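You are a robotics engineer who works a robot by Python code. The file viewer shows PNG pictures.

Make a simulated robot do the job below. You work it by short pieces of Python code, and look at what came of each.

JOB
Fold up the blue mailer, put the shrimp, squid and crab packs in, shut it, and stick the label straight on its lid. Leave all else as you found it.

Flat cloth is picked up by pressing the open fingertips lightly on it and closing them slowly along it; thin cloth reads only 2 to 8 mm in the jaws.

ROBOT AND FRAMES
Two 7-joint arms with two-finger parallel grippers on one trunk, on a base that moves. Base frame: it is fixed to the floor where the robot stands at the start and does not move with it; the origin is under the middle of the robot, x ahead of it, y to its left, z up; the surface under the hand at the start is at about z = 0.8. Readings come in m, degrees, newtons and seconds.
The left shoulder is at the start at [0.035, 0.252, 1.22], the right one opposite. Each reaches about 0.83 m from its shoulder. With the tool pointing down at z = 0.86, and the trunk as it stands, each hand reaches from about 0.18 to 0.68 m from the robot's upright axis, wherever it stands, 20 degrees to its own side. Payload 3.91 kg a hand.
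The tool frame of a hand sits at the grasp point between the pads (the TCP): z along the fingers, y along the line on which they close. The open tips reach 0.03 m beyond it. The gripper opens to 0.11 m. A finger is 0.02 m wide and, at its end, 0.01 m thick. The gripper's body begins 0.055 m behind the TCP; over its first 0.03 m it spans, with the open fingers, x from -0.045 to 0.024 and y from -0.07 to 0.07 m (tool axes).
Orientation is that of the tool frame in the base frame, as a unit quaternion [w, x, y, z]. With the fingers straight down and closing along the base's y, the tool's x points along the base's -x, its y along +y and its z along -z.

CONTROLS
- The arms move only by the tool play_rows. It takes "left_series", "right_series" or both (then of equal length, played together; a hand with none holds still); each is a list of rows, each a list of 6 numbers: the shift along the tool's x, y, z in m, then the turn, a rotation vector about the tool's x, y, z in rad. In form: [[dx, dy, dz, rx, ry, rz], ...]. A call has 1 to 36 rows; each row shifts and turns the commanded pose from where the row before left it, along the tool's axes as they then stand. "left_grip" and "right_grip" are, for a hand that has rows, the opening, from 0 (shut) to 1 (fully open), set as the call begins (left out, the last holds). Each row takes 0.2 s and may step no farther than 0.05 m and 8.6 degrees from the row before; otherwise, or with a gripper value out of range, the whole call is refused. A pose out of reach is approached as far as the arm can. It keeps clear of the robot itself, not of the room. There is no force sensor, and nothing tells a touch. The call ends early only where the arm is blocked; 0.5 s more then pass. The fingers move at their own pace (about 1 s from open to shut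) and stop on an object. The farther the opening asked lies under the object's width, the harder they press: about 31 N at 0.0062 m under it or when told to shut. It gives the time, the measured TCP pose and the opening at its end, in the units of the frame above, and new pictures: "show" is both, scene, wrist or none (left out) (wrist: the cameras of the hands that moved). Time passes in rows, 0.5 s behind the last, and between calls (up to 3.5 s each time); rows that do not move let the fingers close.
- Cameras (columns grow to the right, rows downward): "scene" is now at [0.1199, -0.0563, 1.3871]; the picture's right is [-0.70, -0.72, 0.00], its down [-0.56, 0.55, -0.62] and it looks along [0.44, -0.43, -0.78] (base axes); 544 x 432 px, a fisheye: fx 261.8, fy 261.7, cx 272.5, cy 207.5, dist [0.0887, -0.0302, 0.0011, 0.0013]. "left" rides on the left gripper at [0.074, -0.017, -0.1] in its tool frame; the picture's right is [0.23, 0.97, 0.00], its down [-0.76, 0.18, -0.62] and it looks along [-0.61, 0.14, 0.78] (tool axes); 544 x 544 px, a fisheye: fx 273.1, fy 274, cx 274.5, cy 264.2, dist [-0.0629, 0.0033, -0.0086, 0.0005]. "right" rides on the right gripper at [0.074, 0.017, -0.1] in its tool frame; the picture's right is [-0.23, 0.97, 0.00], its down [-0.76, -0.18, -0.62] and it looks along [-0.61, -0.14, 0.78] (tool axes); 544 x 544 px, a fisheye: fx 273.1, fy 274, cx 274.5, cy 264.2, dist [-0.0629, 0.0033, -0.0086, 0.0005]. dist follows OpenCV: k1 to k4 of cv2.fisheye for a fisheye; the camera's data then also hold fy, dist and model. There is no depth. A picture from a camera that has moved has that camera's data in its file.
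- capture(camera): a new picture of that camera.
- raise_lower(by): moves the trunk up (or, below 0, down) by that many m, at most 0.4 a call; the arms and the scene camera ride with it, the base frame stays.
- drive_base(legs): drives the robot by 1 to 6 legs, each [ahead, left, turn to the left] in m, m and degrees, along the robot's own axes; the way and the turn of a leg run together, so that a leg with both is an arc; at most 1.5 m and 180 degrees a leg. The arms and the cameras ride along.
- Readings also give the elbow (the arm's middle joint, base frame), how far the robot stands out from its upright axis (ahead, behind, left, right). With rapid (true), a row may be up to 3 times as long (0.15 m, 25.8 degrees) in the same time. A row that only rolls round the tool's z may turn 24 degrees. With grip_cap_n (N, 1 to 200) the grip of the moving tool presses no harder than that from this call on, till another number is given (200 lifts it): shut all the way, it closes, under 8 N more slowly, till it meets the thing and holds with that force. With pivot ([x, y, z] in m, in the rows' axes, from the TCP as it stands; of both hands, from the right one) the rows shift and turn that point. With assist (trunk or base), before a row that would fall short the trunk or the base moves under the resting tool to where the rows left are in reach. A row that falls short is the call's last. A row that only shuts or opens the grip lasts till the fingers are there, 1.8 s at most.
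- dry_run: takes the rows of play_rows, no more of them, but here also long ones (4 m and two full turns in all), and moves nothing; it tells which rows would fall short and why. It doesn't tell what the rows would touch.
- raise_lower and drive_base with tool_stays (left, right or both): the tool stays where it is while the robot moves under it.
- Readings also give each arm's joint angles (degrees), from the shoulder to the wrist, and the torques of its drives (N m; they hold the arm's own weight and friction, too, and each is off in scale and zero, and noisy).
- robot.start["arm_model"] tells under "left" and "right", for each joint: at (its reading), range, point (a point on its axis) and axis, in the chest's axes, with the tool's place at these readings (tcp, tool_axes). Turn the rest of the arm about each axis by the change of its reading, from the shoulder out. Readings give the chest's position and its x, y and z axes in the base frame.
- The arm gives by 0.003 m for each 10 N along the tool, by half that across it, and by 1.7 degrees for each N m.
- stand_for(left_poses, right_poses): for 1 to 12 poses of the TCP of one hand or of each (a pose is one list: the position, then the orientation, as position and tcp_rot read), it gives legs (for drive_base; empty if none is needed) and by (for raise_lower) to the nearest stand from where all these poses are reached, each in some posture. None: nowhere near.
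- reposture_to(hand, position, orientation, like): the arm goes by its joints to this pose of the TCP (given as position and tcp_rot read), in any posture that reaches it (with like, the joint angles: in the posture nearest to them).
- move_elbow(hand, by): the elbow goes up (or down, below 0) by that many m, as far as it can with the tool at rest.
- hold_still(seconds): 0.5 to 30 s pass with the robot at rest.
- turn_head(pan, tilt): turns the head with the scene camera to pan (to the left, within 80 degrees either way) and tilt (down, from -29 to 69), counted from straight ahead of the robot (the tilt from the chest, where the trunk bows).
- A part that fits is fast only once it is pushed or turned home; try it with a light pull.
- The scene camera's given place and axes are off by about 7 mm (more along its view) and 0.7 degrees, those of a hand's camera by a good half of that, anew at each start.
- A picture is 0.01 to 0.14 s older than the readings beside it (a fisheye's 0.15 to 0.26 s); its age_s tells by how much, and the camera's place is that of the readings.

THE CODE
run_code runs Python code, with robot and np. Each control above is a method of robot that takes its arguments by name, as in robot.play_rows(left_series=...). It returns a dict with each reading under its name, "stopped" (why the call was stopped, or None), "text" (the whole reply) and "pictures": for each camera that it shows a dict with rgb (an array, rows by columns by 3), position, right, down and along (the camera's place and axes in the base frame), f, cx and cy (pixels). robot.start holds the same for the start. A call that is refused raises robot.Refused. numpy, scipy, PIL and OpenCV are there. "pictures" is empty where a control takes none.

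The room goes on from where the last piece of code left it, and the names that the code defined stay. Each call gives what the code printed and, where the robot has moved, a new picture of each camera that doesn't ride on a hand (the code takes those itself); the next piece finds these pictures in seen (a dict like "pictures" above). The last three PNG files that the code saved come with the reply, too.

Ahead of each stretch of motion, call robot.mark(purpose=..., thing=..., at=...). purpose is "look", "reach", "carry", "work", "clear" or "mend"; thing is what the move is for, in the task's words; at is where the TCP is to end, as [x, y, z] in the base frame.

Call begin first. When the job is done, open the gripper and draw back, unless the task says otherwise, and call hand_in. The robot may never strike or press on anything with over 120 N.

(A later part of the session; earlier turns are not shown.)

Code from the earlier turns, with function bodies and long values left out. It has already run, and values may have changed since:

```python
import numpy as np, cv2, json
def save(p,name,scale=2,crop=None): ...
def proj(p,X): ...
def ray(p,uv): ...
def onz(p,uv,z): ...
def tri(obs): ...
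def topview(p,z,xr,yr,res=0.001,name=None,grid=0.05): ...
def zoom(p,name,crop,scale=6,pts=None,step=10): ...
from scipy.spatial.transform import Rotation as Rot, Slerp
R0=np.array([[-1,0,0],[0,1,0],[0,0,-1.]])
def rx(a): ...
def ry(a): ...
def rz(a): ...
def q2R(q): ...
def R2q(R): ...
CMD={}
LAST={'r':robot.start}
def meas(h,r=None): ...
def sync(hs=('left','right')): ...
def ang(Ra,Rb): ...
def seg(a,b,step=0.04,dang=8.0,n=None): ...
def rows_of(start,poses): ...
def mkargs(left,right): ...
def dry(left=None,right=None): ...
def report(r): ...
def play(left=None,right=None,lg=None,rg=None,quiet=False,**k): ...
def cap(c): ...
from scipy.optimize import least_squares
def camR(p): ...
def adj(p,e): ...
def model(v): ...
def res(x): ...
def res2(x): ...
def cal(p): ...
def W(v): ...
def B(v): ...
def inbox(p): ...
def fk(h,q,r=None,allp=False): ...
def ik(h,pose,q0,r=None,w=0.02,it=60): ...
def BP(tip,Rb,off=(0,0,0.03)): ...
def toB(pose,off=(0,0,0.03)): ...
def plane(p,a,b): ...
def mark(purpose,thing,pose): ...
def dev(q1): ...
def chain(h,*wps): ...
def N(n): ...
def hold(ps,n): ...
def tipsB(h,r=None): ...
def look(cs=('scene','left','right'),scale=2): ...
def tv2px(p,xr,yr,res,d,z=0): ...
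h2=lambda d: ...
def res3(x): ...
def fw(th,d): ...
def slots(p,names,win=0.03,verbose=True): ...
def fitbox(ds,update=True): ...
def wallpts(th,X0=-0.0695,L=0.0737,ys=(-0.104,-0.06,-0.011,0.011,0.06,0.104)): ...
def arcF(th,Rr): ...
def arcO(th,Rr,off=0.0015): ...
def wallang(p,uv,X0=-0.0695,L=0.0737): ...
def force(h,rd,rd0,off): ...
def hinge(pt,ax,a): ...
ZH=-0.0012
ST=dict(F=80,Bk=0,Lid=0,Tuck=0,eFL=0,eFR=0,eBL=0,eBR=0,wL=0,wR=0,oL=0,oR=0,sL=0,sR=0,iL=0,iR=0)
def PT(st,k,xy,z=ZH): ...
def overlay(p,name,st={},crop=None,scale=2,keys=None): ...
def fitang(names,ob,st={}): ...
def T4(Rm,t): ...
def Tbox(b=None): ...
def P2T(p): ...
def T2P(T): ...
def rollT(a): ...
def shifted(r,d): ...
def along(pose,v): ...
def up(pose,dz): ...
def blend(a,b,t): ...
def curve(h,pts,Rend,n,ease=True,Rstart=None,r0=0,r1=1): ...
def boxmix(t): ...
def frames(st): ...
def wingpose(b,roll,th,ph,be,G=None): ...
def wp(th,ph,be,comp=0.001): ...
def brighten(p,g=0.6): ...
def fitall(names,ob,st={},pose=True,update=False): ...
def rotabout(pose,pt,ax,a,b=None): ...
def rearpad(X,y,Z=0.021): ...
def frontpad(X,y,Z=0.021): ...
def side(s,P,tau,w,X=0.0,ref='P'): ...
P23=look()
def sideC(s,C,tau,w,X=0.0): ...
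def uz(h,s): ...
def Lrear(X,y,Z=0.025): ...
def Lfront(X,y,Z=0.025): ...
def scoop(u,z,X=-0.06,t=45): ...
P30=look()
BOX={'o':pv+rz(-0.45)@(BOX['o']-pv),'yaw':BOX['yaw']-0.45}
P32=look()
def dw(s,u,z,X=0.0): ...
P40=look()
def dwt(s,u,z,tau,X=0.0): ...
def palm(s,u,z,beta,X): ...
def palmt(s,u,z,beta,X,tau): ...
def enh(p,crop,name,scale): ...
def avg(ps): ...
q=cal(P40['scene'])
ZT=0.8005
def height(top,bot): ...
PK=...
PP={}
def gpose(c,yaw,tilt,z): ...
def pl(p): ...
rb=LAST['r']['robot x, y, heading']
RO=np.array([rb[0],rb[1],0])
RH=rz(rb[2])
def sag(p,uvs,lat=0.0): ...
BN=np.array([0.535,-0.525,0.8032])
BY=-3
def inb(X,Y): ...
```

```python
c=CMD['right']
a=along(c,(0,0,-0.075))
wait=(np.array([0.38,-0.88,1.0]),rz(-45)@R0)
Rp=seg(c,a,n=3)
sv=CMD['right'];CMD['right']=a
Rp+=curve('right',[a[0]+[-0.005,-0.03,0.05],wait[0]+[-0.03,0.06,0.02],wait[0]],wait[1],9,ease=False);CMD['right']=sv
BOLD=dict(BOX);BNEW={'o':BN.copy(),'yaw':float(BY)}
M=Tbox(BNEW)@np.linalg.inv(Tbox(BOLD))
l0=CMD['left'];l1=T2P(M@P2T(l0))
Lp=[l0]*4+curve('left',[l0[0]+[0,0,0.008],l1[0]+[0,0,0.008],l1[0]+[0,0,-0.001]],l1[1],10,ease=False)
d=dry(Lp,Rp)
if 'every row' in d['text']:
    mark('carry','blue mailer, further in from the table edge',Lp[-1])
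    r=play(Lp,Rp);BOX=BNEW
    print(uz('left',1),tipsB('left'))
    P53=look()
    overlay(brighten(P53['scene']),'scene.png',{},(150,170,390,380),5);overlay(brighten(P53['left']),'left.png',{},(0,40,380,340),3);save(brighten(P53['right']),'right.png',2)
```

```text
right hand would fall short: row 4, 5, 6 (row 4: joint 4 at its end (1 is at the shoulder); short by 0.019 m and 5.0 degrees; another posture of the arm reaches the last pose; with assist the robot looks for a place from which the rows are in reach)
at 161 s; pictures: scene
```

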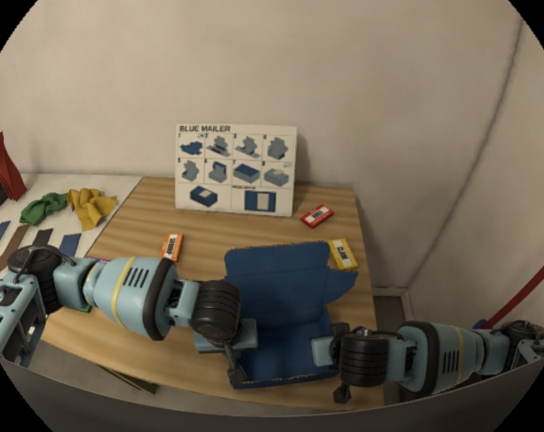

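```python
a=palmt(-1,0.0005,0.098,4,0.008,0)
Rp=seg(CMD['right'],a,n=4)
sv=CMD['right'];CMD['right']=a
Rp+=curve('right',[a[0]+[0.0,-0.03,0.04],wait[0]+[0.0,0.08,0.01],wait[0]],wait[1],8,ease=False);CMD['right']=sv
Lp=[l0]*4+curve('left',[l0[0]+[0,0,0.008],l1[0]+[0,0,0.008],l1[0]+[0,0,-0.001]],l1[1],10,ease=False)
d=dry(Lp,Rp)
if 'every row' in d['text']:
    mark('carry','blue mailer, further in from the table edge',Lp[-1])
    r=play(Lp,Rp);BOX=BNEW
    print(uz('left',1),tipsB('left'))
    P53=look()
    overlay(brighten(P53['scene']),'scene.png',{},(150,170,390,380),5);overlay(brighten(P53['left']),'left.png',{},(0,40,380,340),3);save(brighten(P53['right']),'right.png',2)
```

```text
every row is in reach
t 163.7 stopped: None
left [ 0.5425 -0.4229  0.8561] err mm [ 1.1 -0.4  0.1] deg 0.26 grip 0.0085 j [88.7, 26.0, -95.1, 86.7, 74.6, -76.5, 68.5]
right [ 0.3807 -0.8819  1.0013] err mm [ 0.7 -1.9  1.3] deg 0.25 grip 0.0262 j [72.4, 69.2, -55.7, 118.2, 80.9, -97.3, 81.3]
[[0.0085, 0.0241], [-0.0, 0.0241]] [[0.0022 0.098  0.0229]
 [0.0022 0.1065 0.0229]]
at 164 s; pictures: scene, scene.png, left.png, right.png
```

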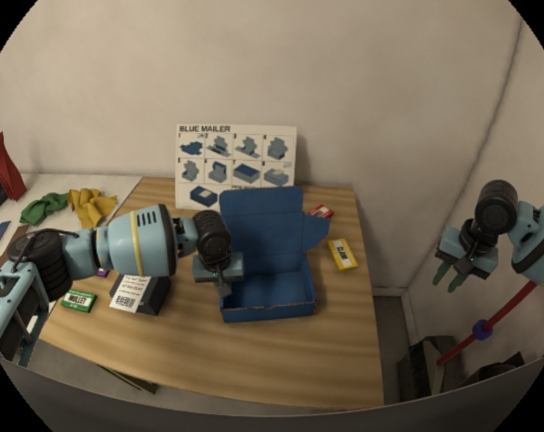

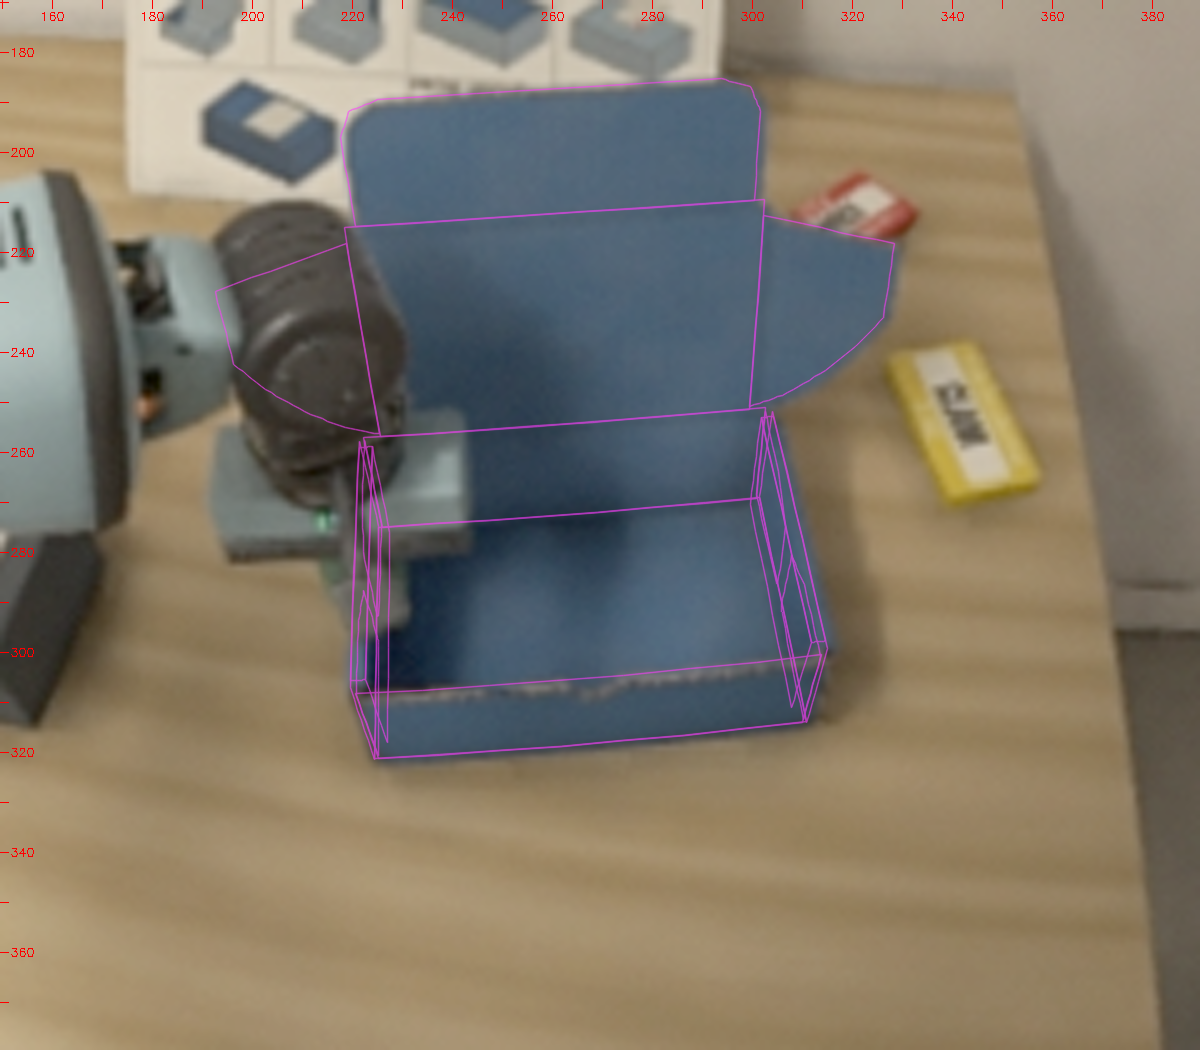

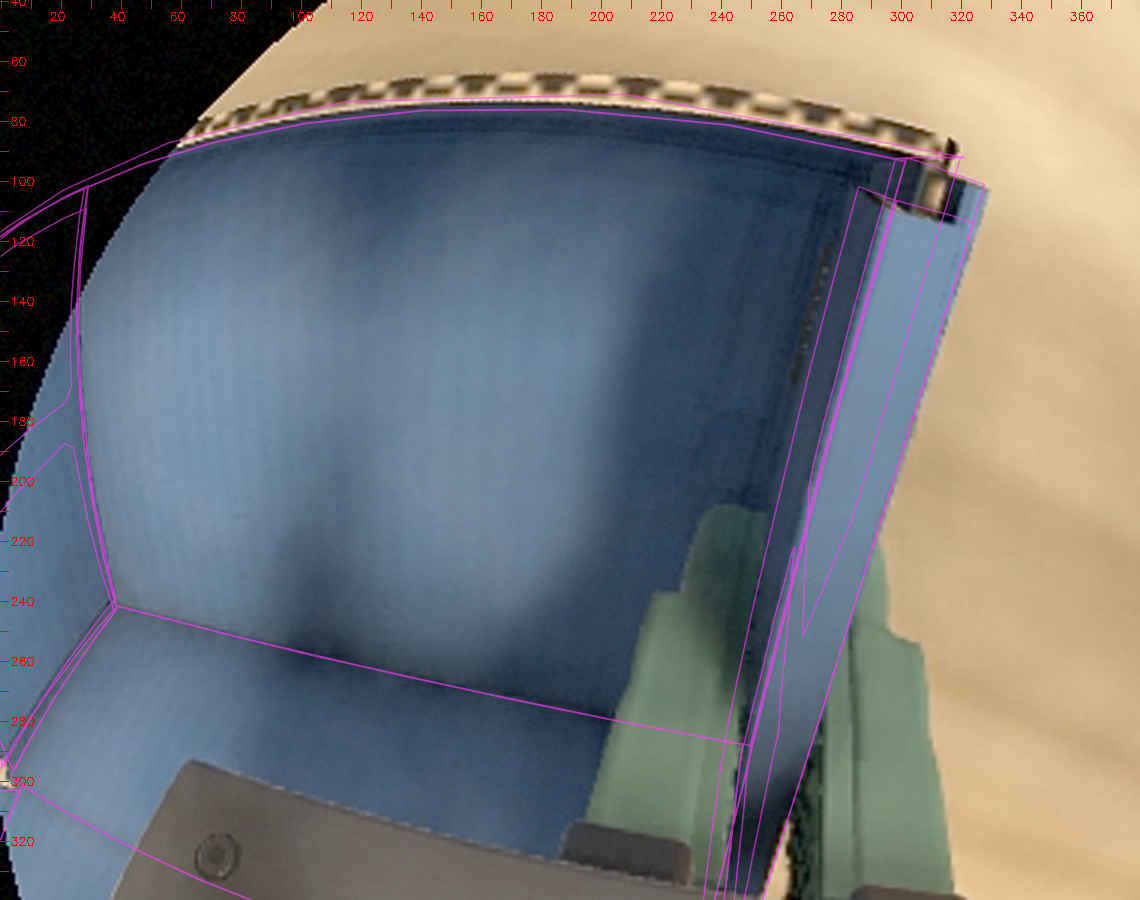

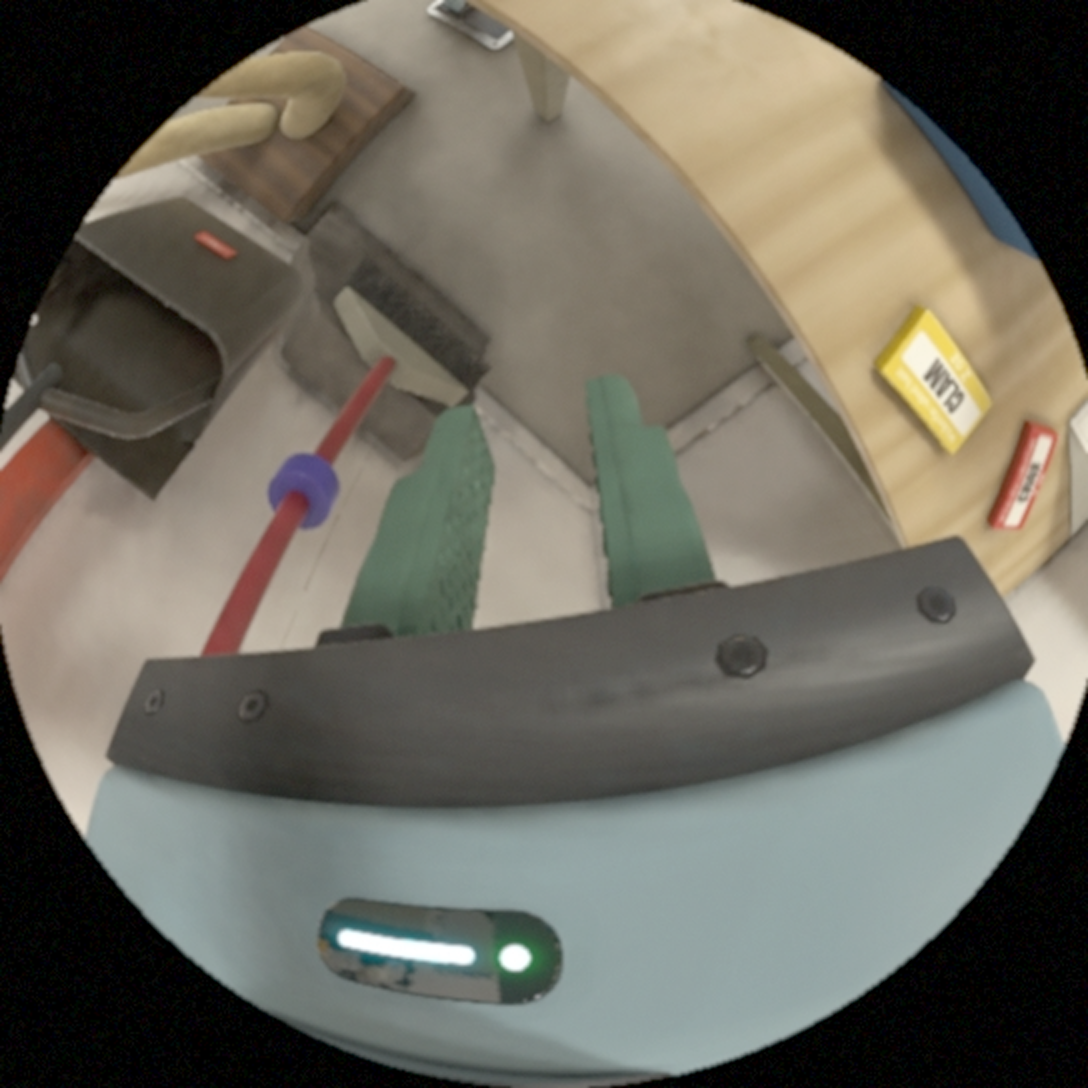

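```python
w=0.03
Lp=[dw(1,0.004,0.026,0.001),dw(1,0.004,0.05,0.001),dw(1,0.003,0.078,0.001),dw(1,-0.003,0.089,0.001),sideC(1,(0.0035,0.087),0,w),sideC(1,(0.0035,0.079),0,w),sideC(1,(0.0035,0.072),0,w),sideC(1,(0.0035,0.067),0,w)]
mark('work','blue mailer left side wall tabs into their slots',Lp[-1])
r=play(Lp,None,lg=w/0.11)
print(uz('left',1))
P54=look()
zoom(brighten(P54['left']),'left.png',(100,90,400,330),4);zoom(brighten(P54['scene']),'scene.png',(190,220,330,330),8)
print('table leg',onz(cal(P53['right']),[(273,60)],0),'right toe',onz(cal(P53['right']),[(255,17),(247,24)],0.02))
```

```text
t 166.4 stopped: None
left [ 0.5422 -0.407   0.9003] err mm [1.  0.2 1.3] deg 0.33 grip 0.0299 j [92.0, 29.6, -93.1, 91.9, 77.1, -80.3, 68.9]
right [ 0.3806 -0.8809  1.0009] err mm [ 0.6 -0.9  0.9] deg 0.37 grip 0.0262 j [72.2, 69.1, -55.9, 118.2, 80.8, -97.1, 81.3]
[[0.0033, 0.0683], [-0.0266, 0.0683]]
table leg [[ 0.284  -0.7335  0.    ]] right toe [[ 0.1158 -0.592   0.02  ]
 [ 0.109  -0.6372  0.02  ]]
at 166 s; pictures: scene, right.png, left.png, scene.png
```

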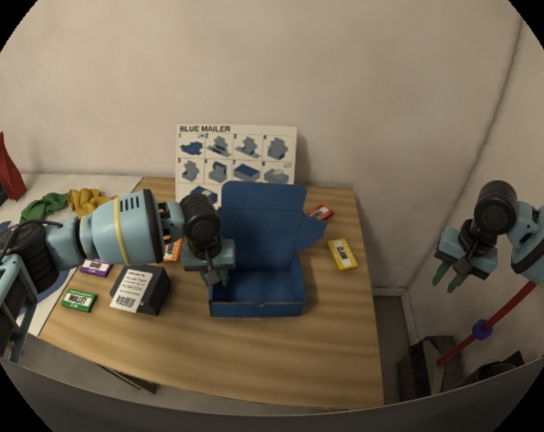

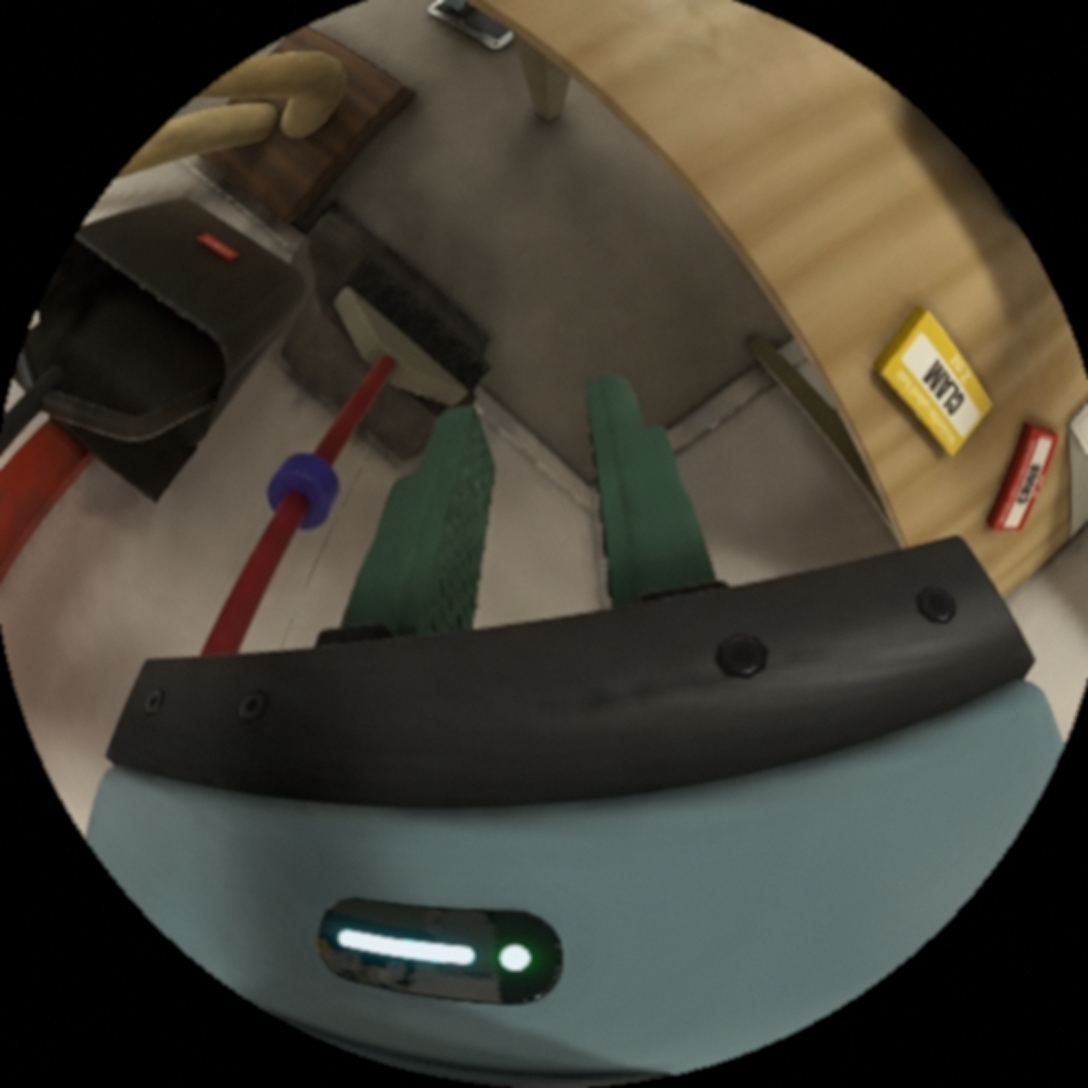

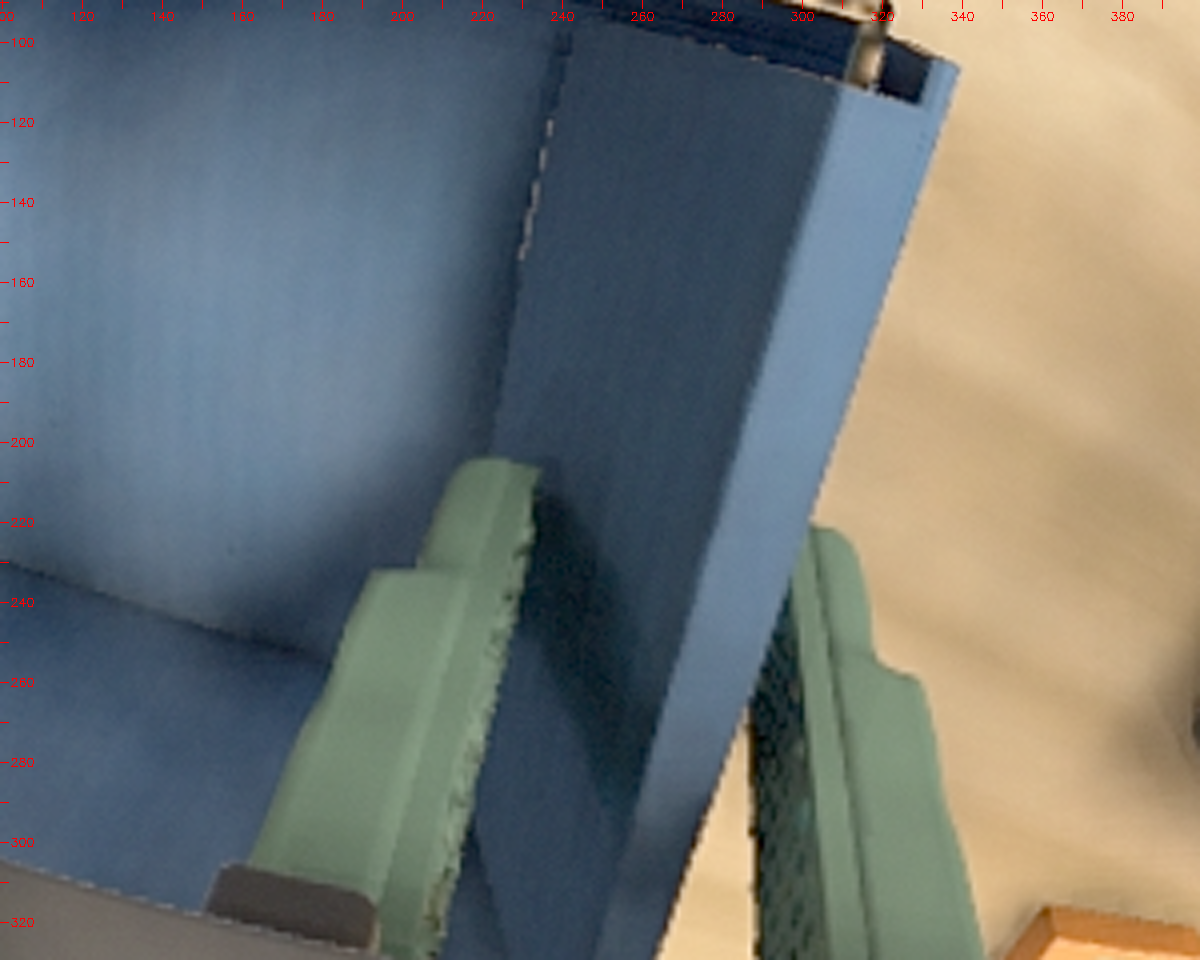

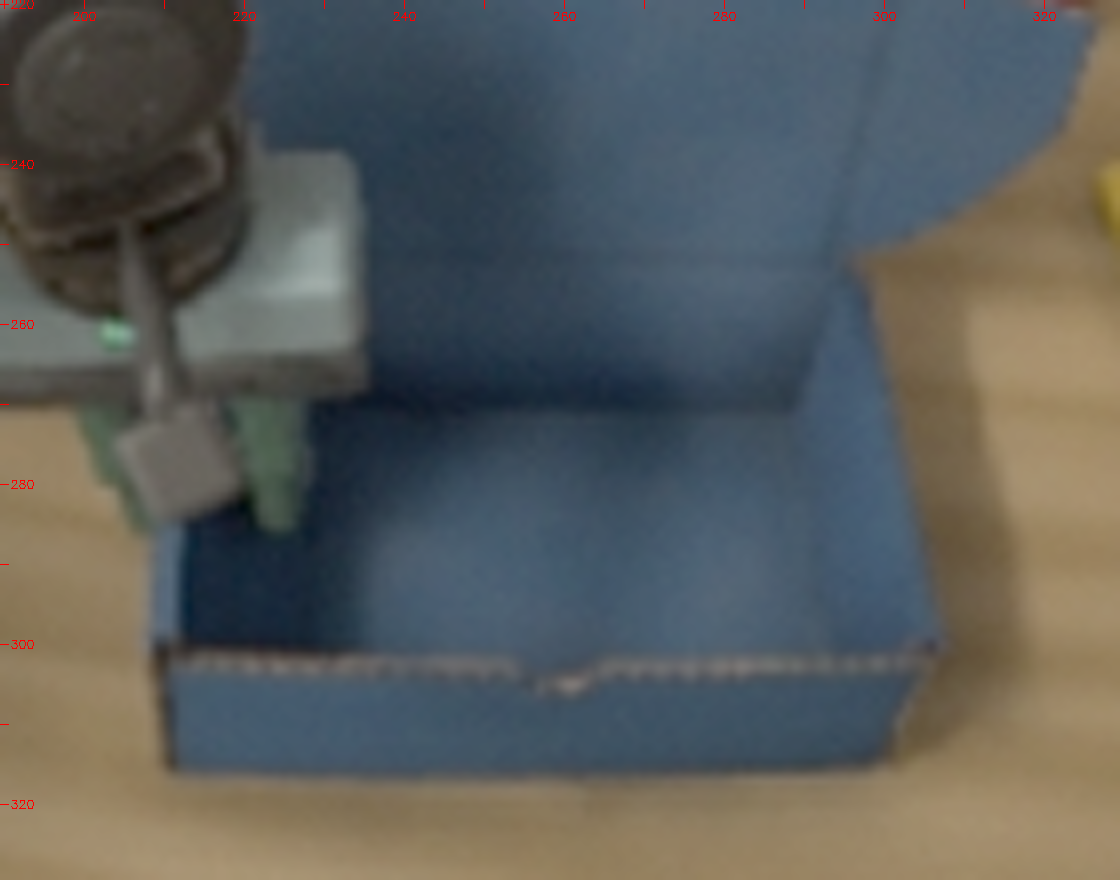

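```python
def fit6(names,ob,st={},verbose=True):
    def Mof(v): return T4(Rot.from_rotvec(np.radians(v[3:6])).as_matrix(),v[:3]/1000)
    def f(v):
        s={**ST,**st,**dict(zip(names,v[6:]))};T=frames(s);M=Mof(v)
        o=[proj(inbox(p),(M@T[k]@np.array([xy[0],xy[1],ZH,1]))[:3])[0]-np.array(uv) for p,k,xy,uv in ob]
        o=[e/(1 if p['cam']=='scene' else 2.5) for e,(p,*_) in zip(o,ob)]
        return np.r_[np.concatenate(o),v[:6]*0.005]
    s=least_squares(f,[0]*6+[{**ST,**st}[n] for n in names])
    print('t mm',s.x[:3].round(1),'rot',s.x[3:6].round(1),{n:round(float(a),1) for n,a in zip(names,s.x[6:])},'res',s.fun[:-6].round(1))
    return Mof(s.x),dict(zip(names,s.x[6:]))
s_,l_=P54['scene'],P54['left']
zoom(brighten(s_),'a.png',(195,170,345,325),7);save(brighten(l_),'b.png',2)
ob=[(s_,'F',(-.0695,.1065),(210.5,315.5)),(s_,'F',(-.0695,-.1065),(300.3,314.2)),(s_,'F',(-.1432,.1045),(210.3,301.7)),(s_,'F',(-.1432,-.1045),(305.3,301.3)),(s_,'Bk',(.144,-.1),(294.5,252)),(s_,'base',(.068,-.098),(288,270.5)),
(l_,'F',(-.1432,.1045),(319,90)),(l_,'oL',(-.0702,.1824),(335,105)),(l_,'iL',(-.036,.2625),(233.5,137))]
M54,st54=fit6(['oL','iL','F'],ob,{'F':85})
for c in ((-.07,-.108,-.0027),(.07,-.108,-.0027),(-.07,.108,-.0027),(.07,.108,-.0027),(0,.103,.076)): print(c,((M54@np.r_[c,1])[:3]*1000).round(1))
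Mi=np.linalg.inv(M54);print('tips in tilted box',[((Mi@np.r_[t,1])[:3]*1000).round(1) for t in tipsB('left')])
```

```text
t mm [-2.  28.1 19.5] rot [8.6 0.9 0. ] {'oL': 87.5, 'iL': 63.0, 'F': 87.1} res [ 0.5  0.3 -0.9  0.7  0.5 -0.1  0.9 -0.1 -0.4 -0.5  0.3  0.   0.3  0.1
 -0.   0.  -0.   0.1]
(-0.07, -0.108, -0.0027) [-72.1 -78.4   1.7]
(0.07, -0.108, -0.0027) [ 67.9 -78.2  -0.4]
(-0.07, 0.108, -0.0027) [-72.  135.1  34. ]
(0.07, 0.108, -0.0027) [ 68.  135.4  32. ]
(0, 0.103, 0.076) [ -0.9 118.5 110. ]
tips in tilted box [array([ 2.5, 81.4, 35.9]), array([  2.7, 111. ,  31.4])]
at 166 s; pictures: a.png, b.png
```

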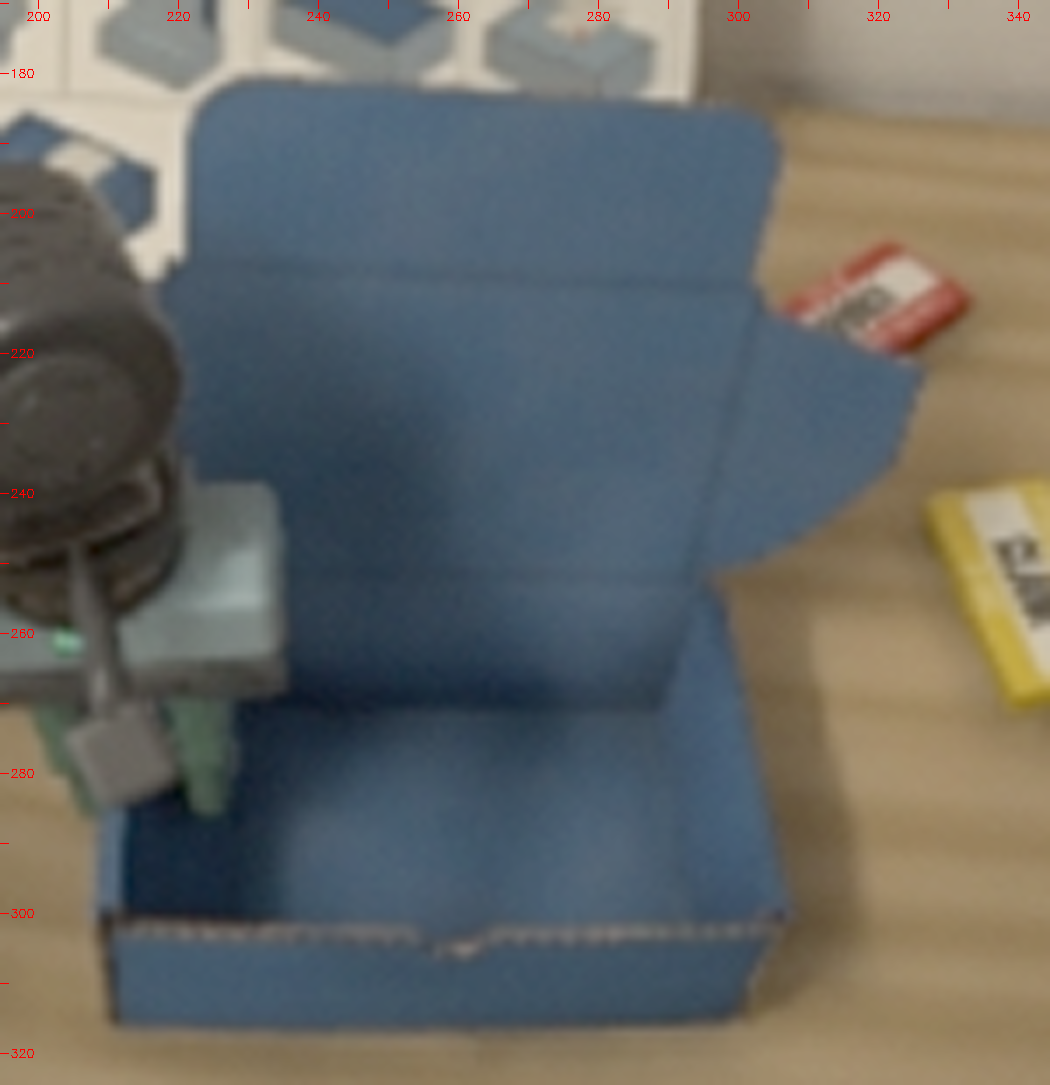

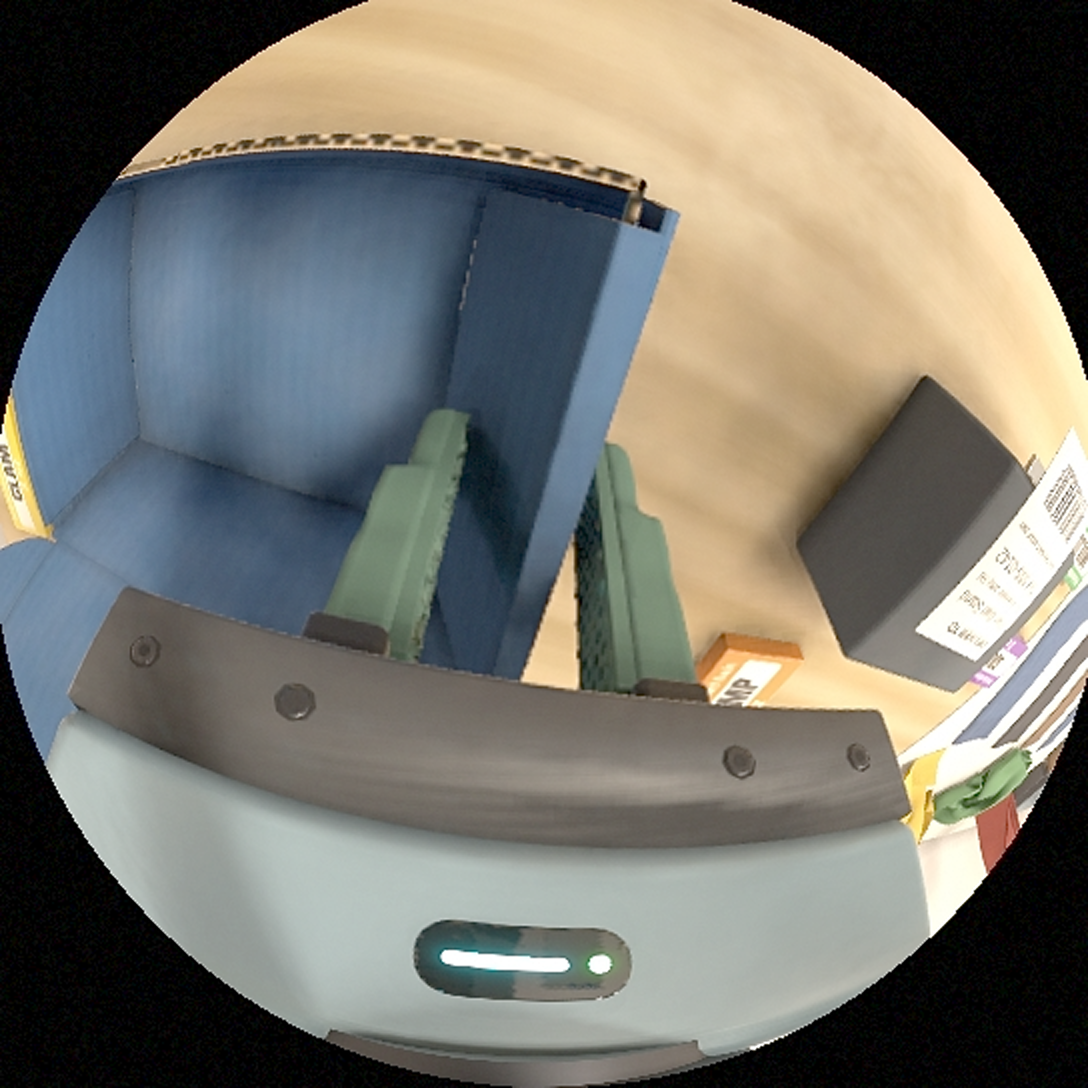

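```python
Lp=[dw(1,-0.008,0.058,0.0),dw(1,-0.003,0.046,0.0),dw(1,0.0015,0.036,0.0),dw(1,0.0035,0.031,0.0)]
g=palm(1,0.0035,0.016,30,0.02)
Lp+=seg(Lp[-1],g,n=5)
d=dry(Lp,None)
mark('mend','blue mailer left side wall, set down and pinched again',g)
r=play(Lp,None)
P55=look()
print(uz('left',1))
r=play([g,g,g],None,lg=0.0,grip_cap_n=200)
print(uz('left',1))
P56=look()
zoom(brighten(P55['scene']),'a.png',(170,170,350,335),6)
overlay(brighten(P56['scene']),'scene.png',{},(170,170,350,335),6);save(brighten(P56['left']),'left.png',2)
```

```text
every row is in reach
t 168.7 stopped: None
left [ 0.5459 -0.4221  0.8445] err mm [0.5 0.3 0.5] deg 0.21 grip 0.0299 j [86.4, 29.3, -103.2, 102.8, 35.6, -72.0, 94.2]
right [ 0.3805 -0.8808  1.0009] err mm [ 0.5 -0.8  0.9] deg 0.37 grip 0.0262 j [72.2, 69.2, -55.8, 118.3, 80.8, -97.2, 81.4]
[[0.0182, 0.0166], [-0.0117, 0.0165]]
t 170.0 stopped: None
left [ 0.5459 -0.4219  0.8447] err mm [0.5 0.5 0.7] deg 0.36 grip 0.0089 j [86.4, 29.3, -103.1, 102.8, 35.5, -72.1, 94.1]
right [ 0.3805 -0.8808  1.0008] err mm [ 0.5 -0.8  0.8] deg 0.37 grip 0.0262 j [72.2, 69.2, -55.8, 118.3, 80.8, -97.2, 81.4]
[[0.0075, 0.0168], [-0.0014, 0.0168]]
at 170 s; pictures: scene, a.png, scene.png, left.png
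```

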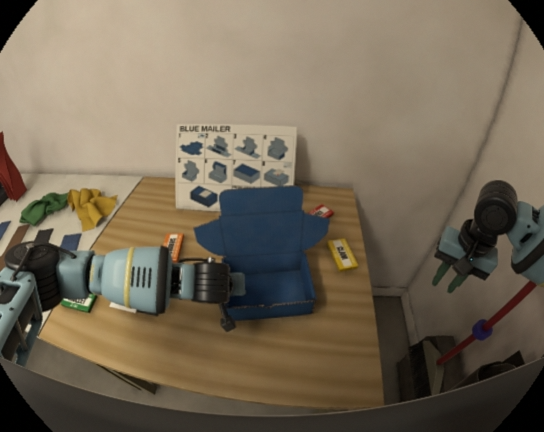

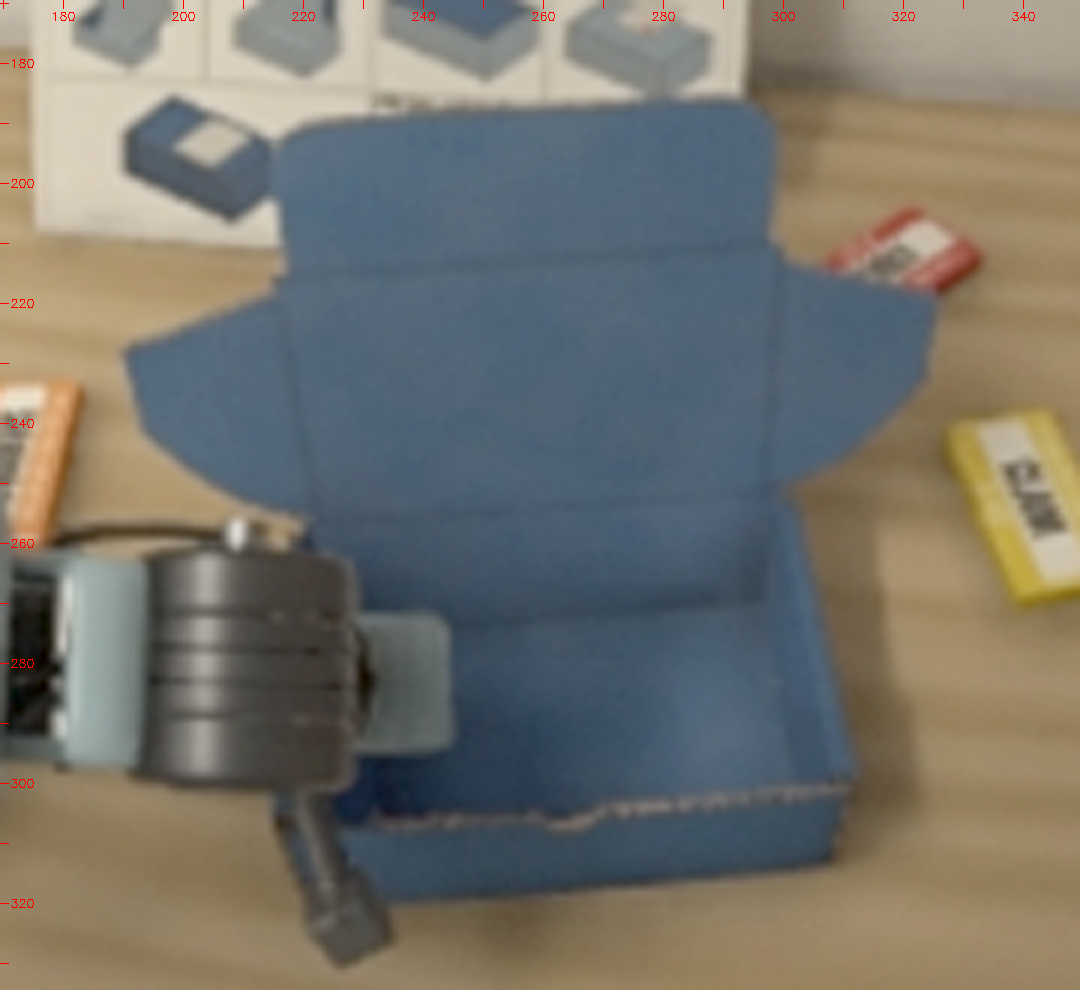

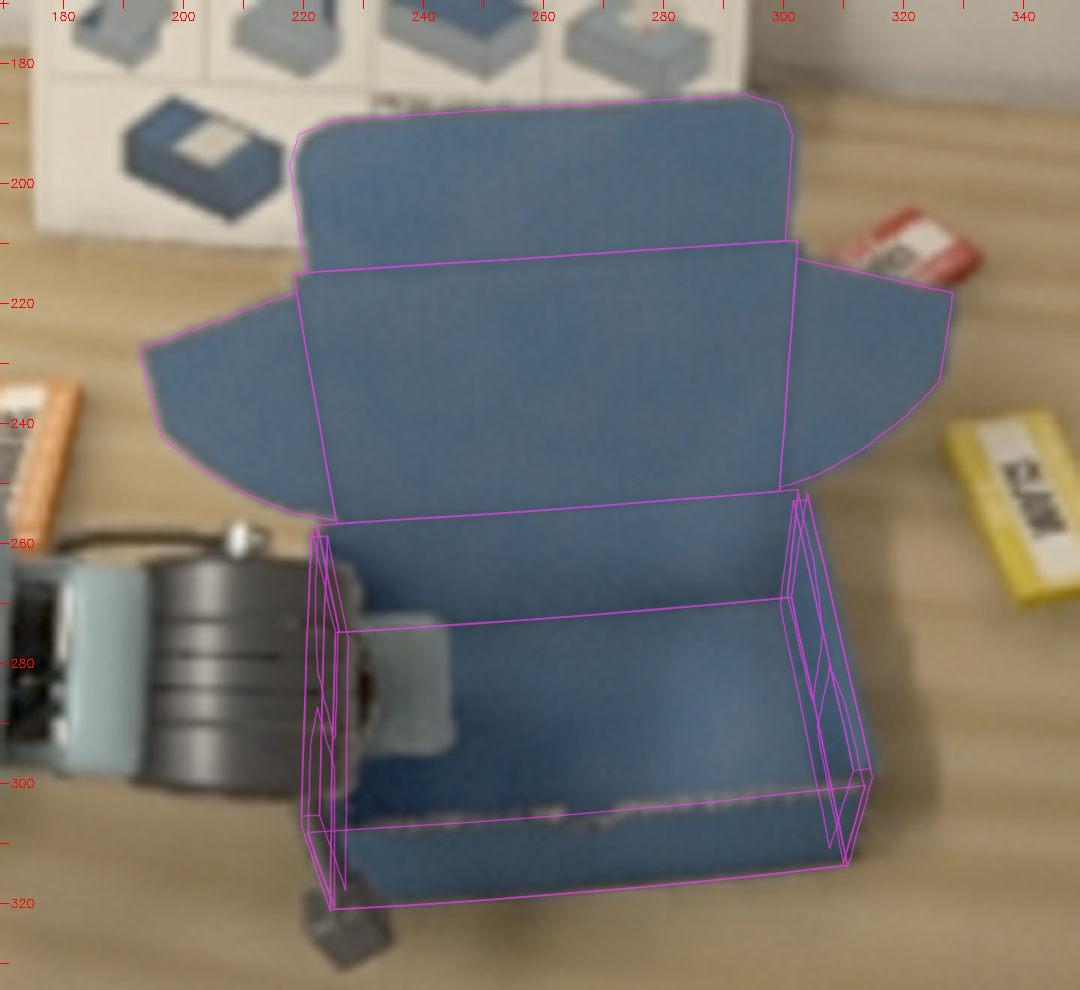

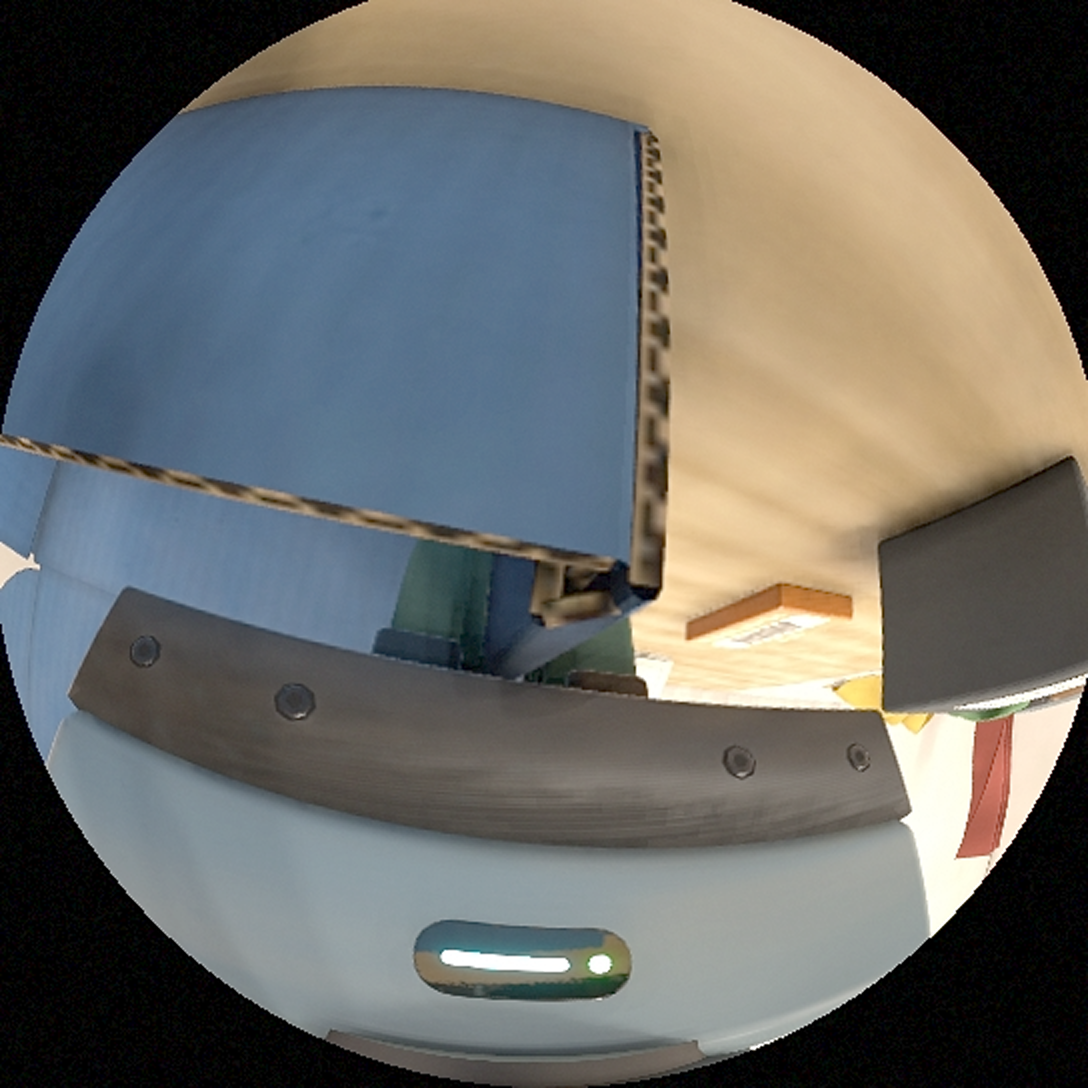

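```python
Lp=[palm(1,0.0035,z,30,0.02) for z in (0.014,0.010,0.006,0.002,-0.002,-0.004)]
mark('work','blue mailer left side wall tabs into their slots',Lp[-1])
r=play(Lp,None,lg=0.0,grip_cap_n=10)
print(uz('left',1))
P57=look()
zoom(brighten(P57['left']),'a.png',(220,240,360,350),8);zoom(brighten(P56['left']),'b.png',(220,240,360,350),8);
```

```text
t 171.4 stopped: None
left [ 0.5461 -0.4227  0.8404] err mm [ 0.7 -0.3 16.4] deg 0.34 grip 0.0094 j [85.5, 28.8, -102.7, 101.3, 36.0, -71.6, 93.2]
right [ 0.3787 -0.8821  1.0005] err mm [-1.3 -2.1  0.5] deg 0.37 grip 0.0262 j [72.1, 69.1, -56.0, 118.1, 80.7, -97.1, 81.3]
[[0.0084, 0.0123], [-0.001, 0.0123]]
at 172 s; pictures: scene, right.png, a.png, b.png
```

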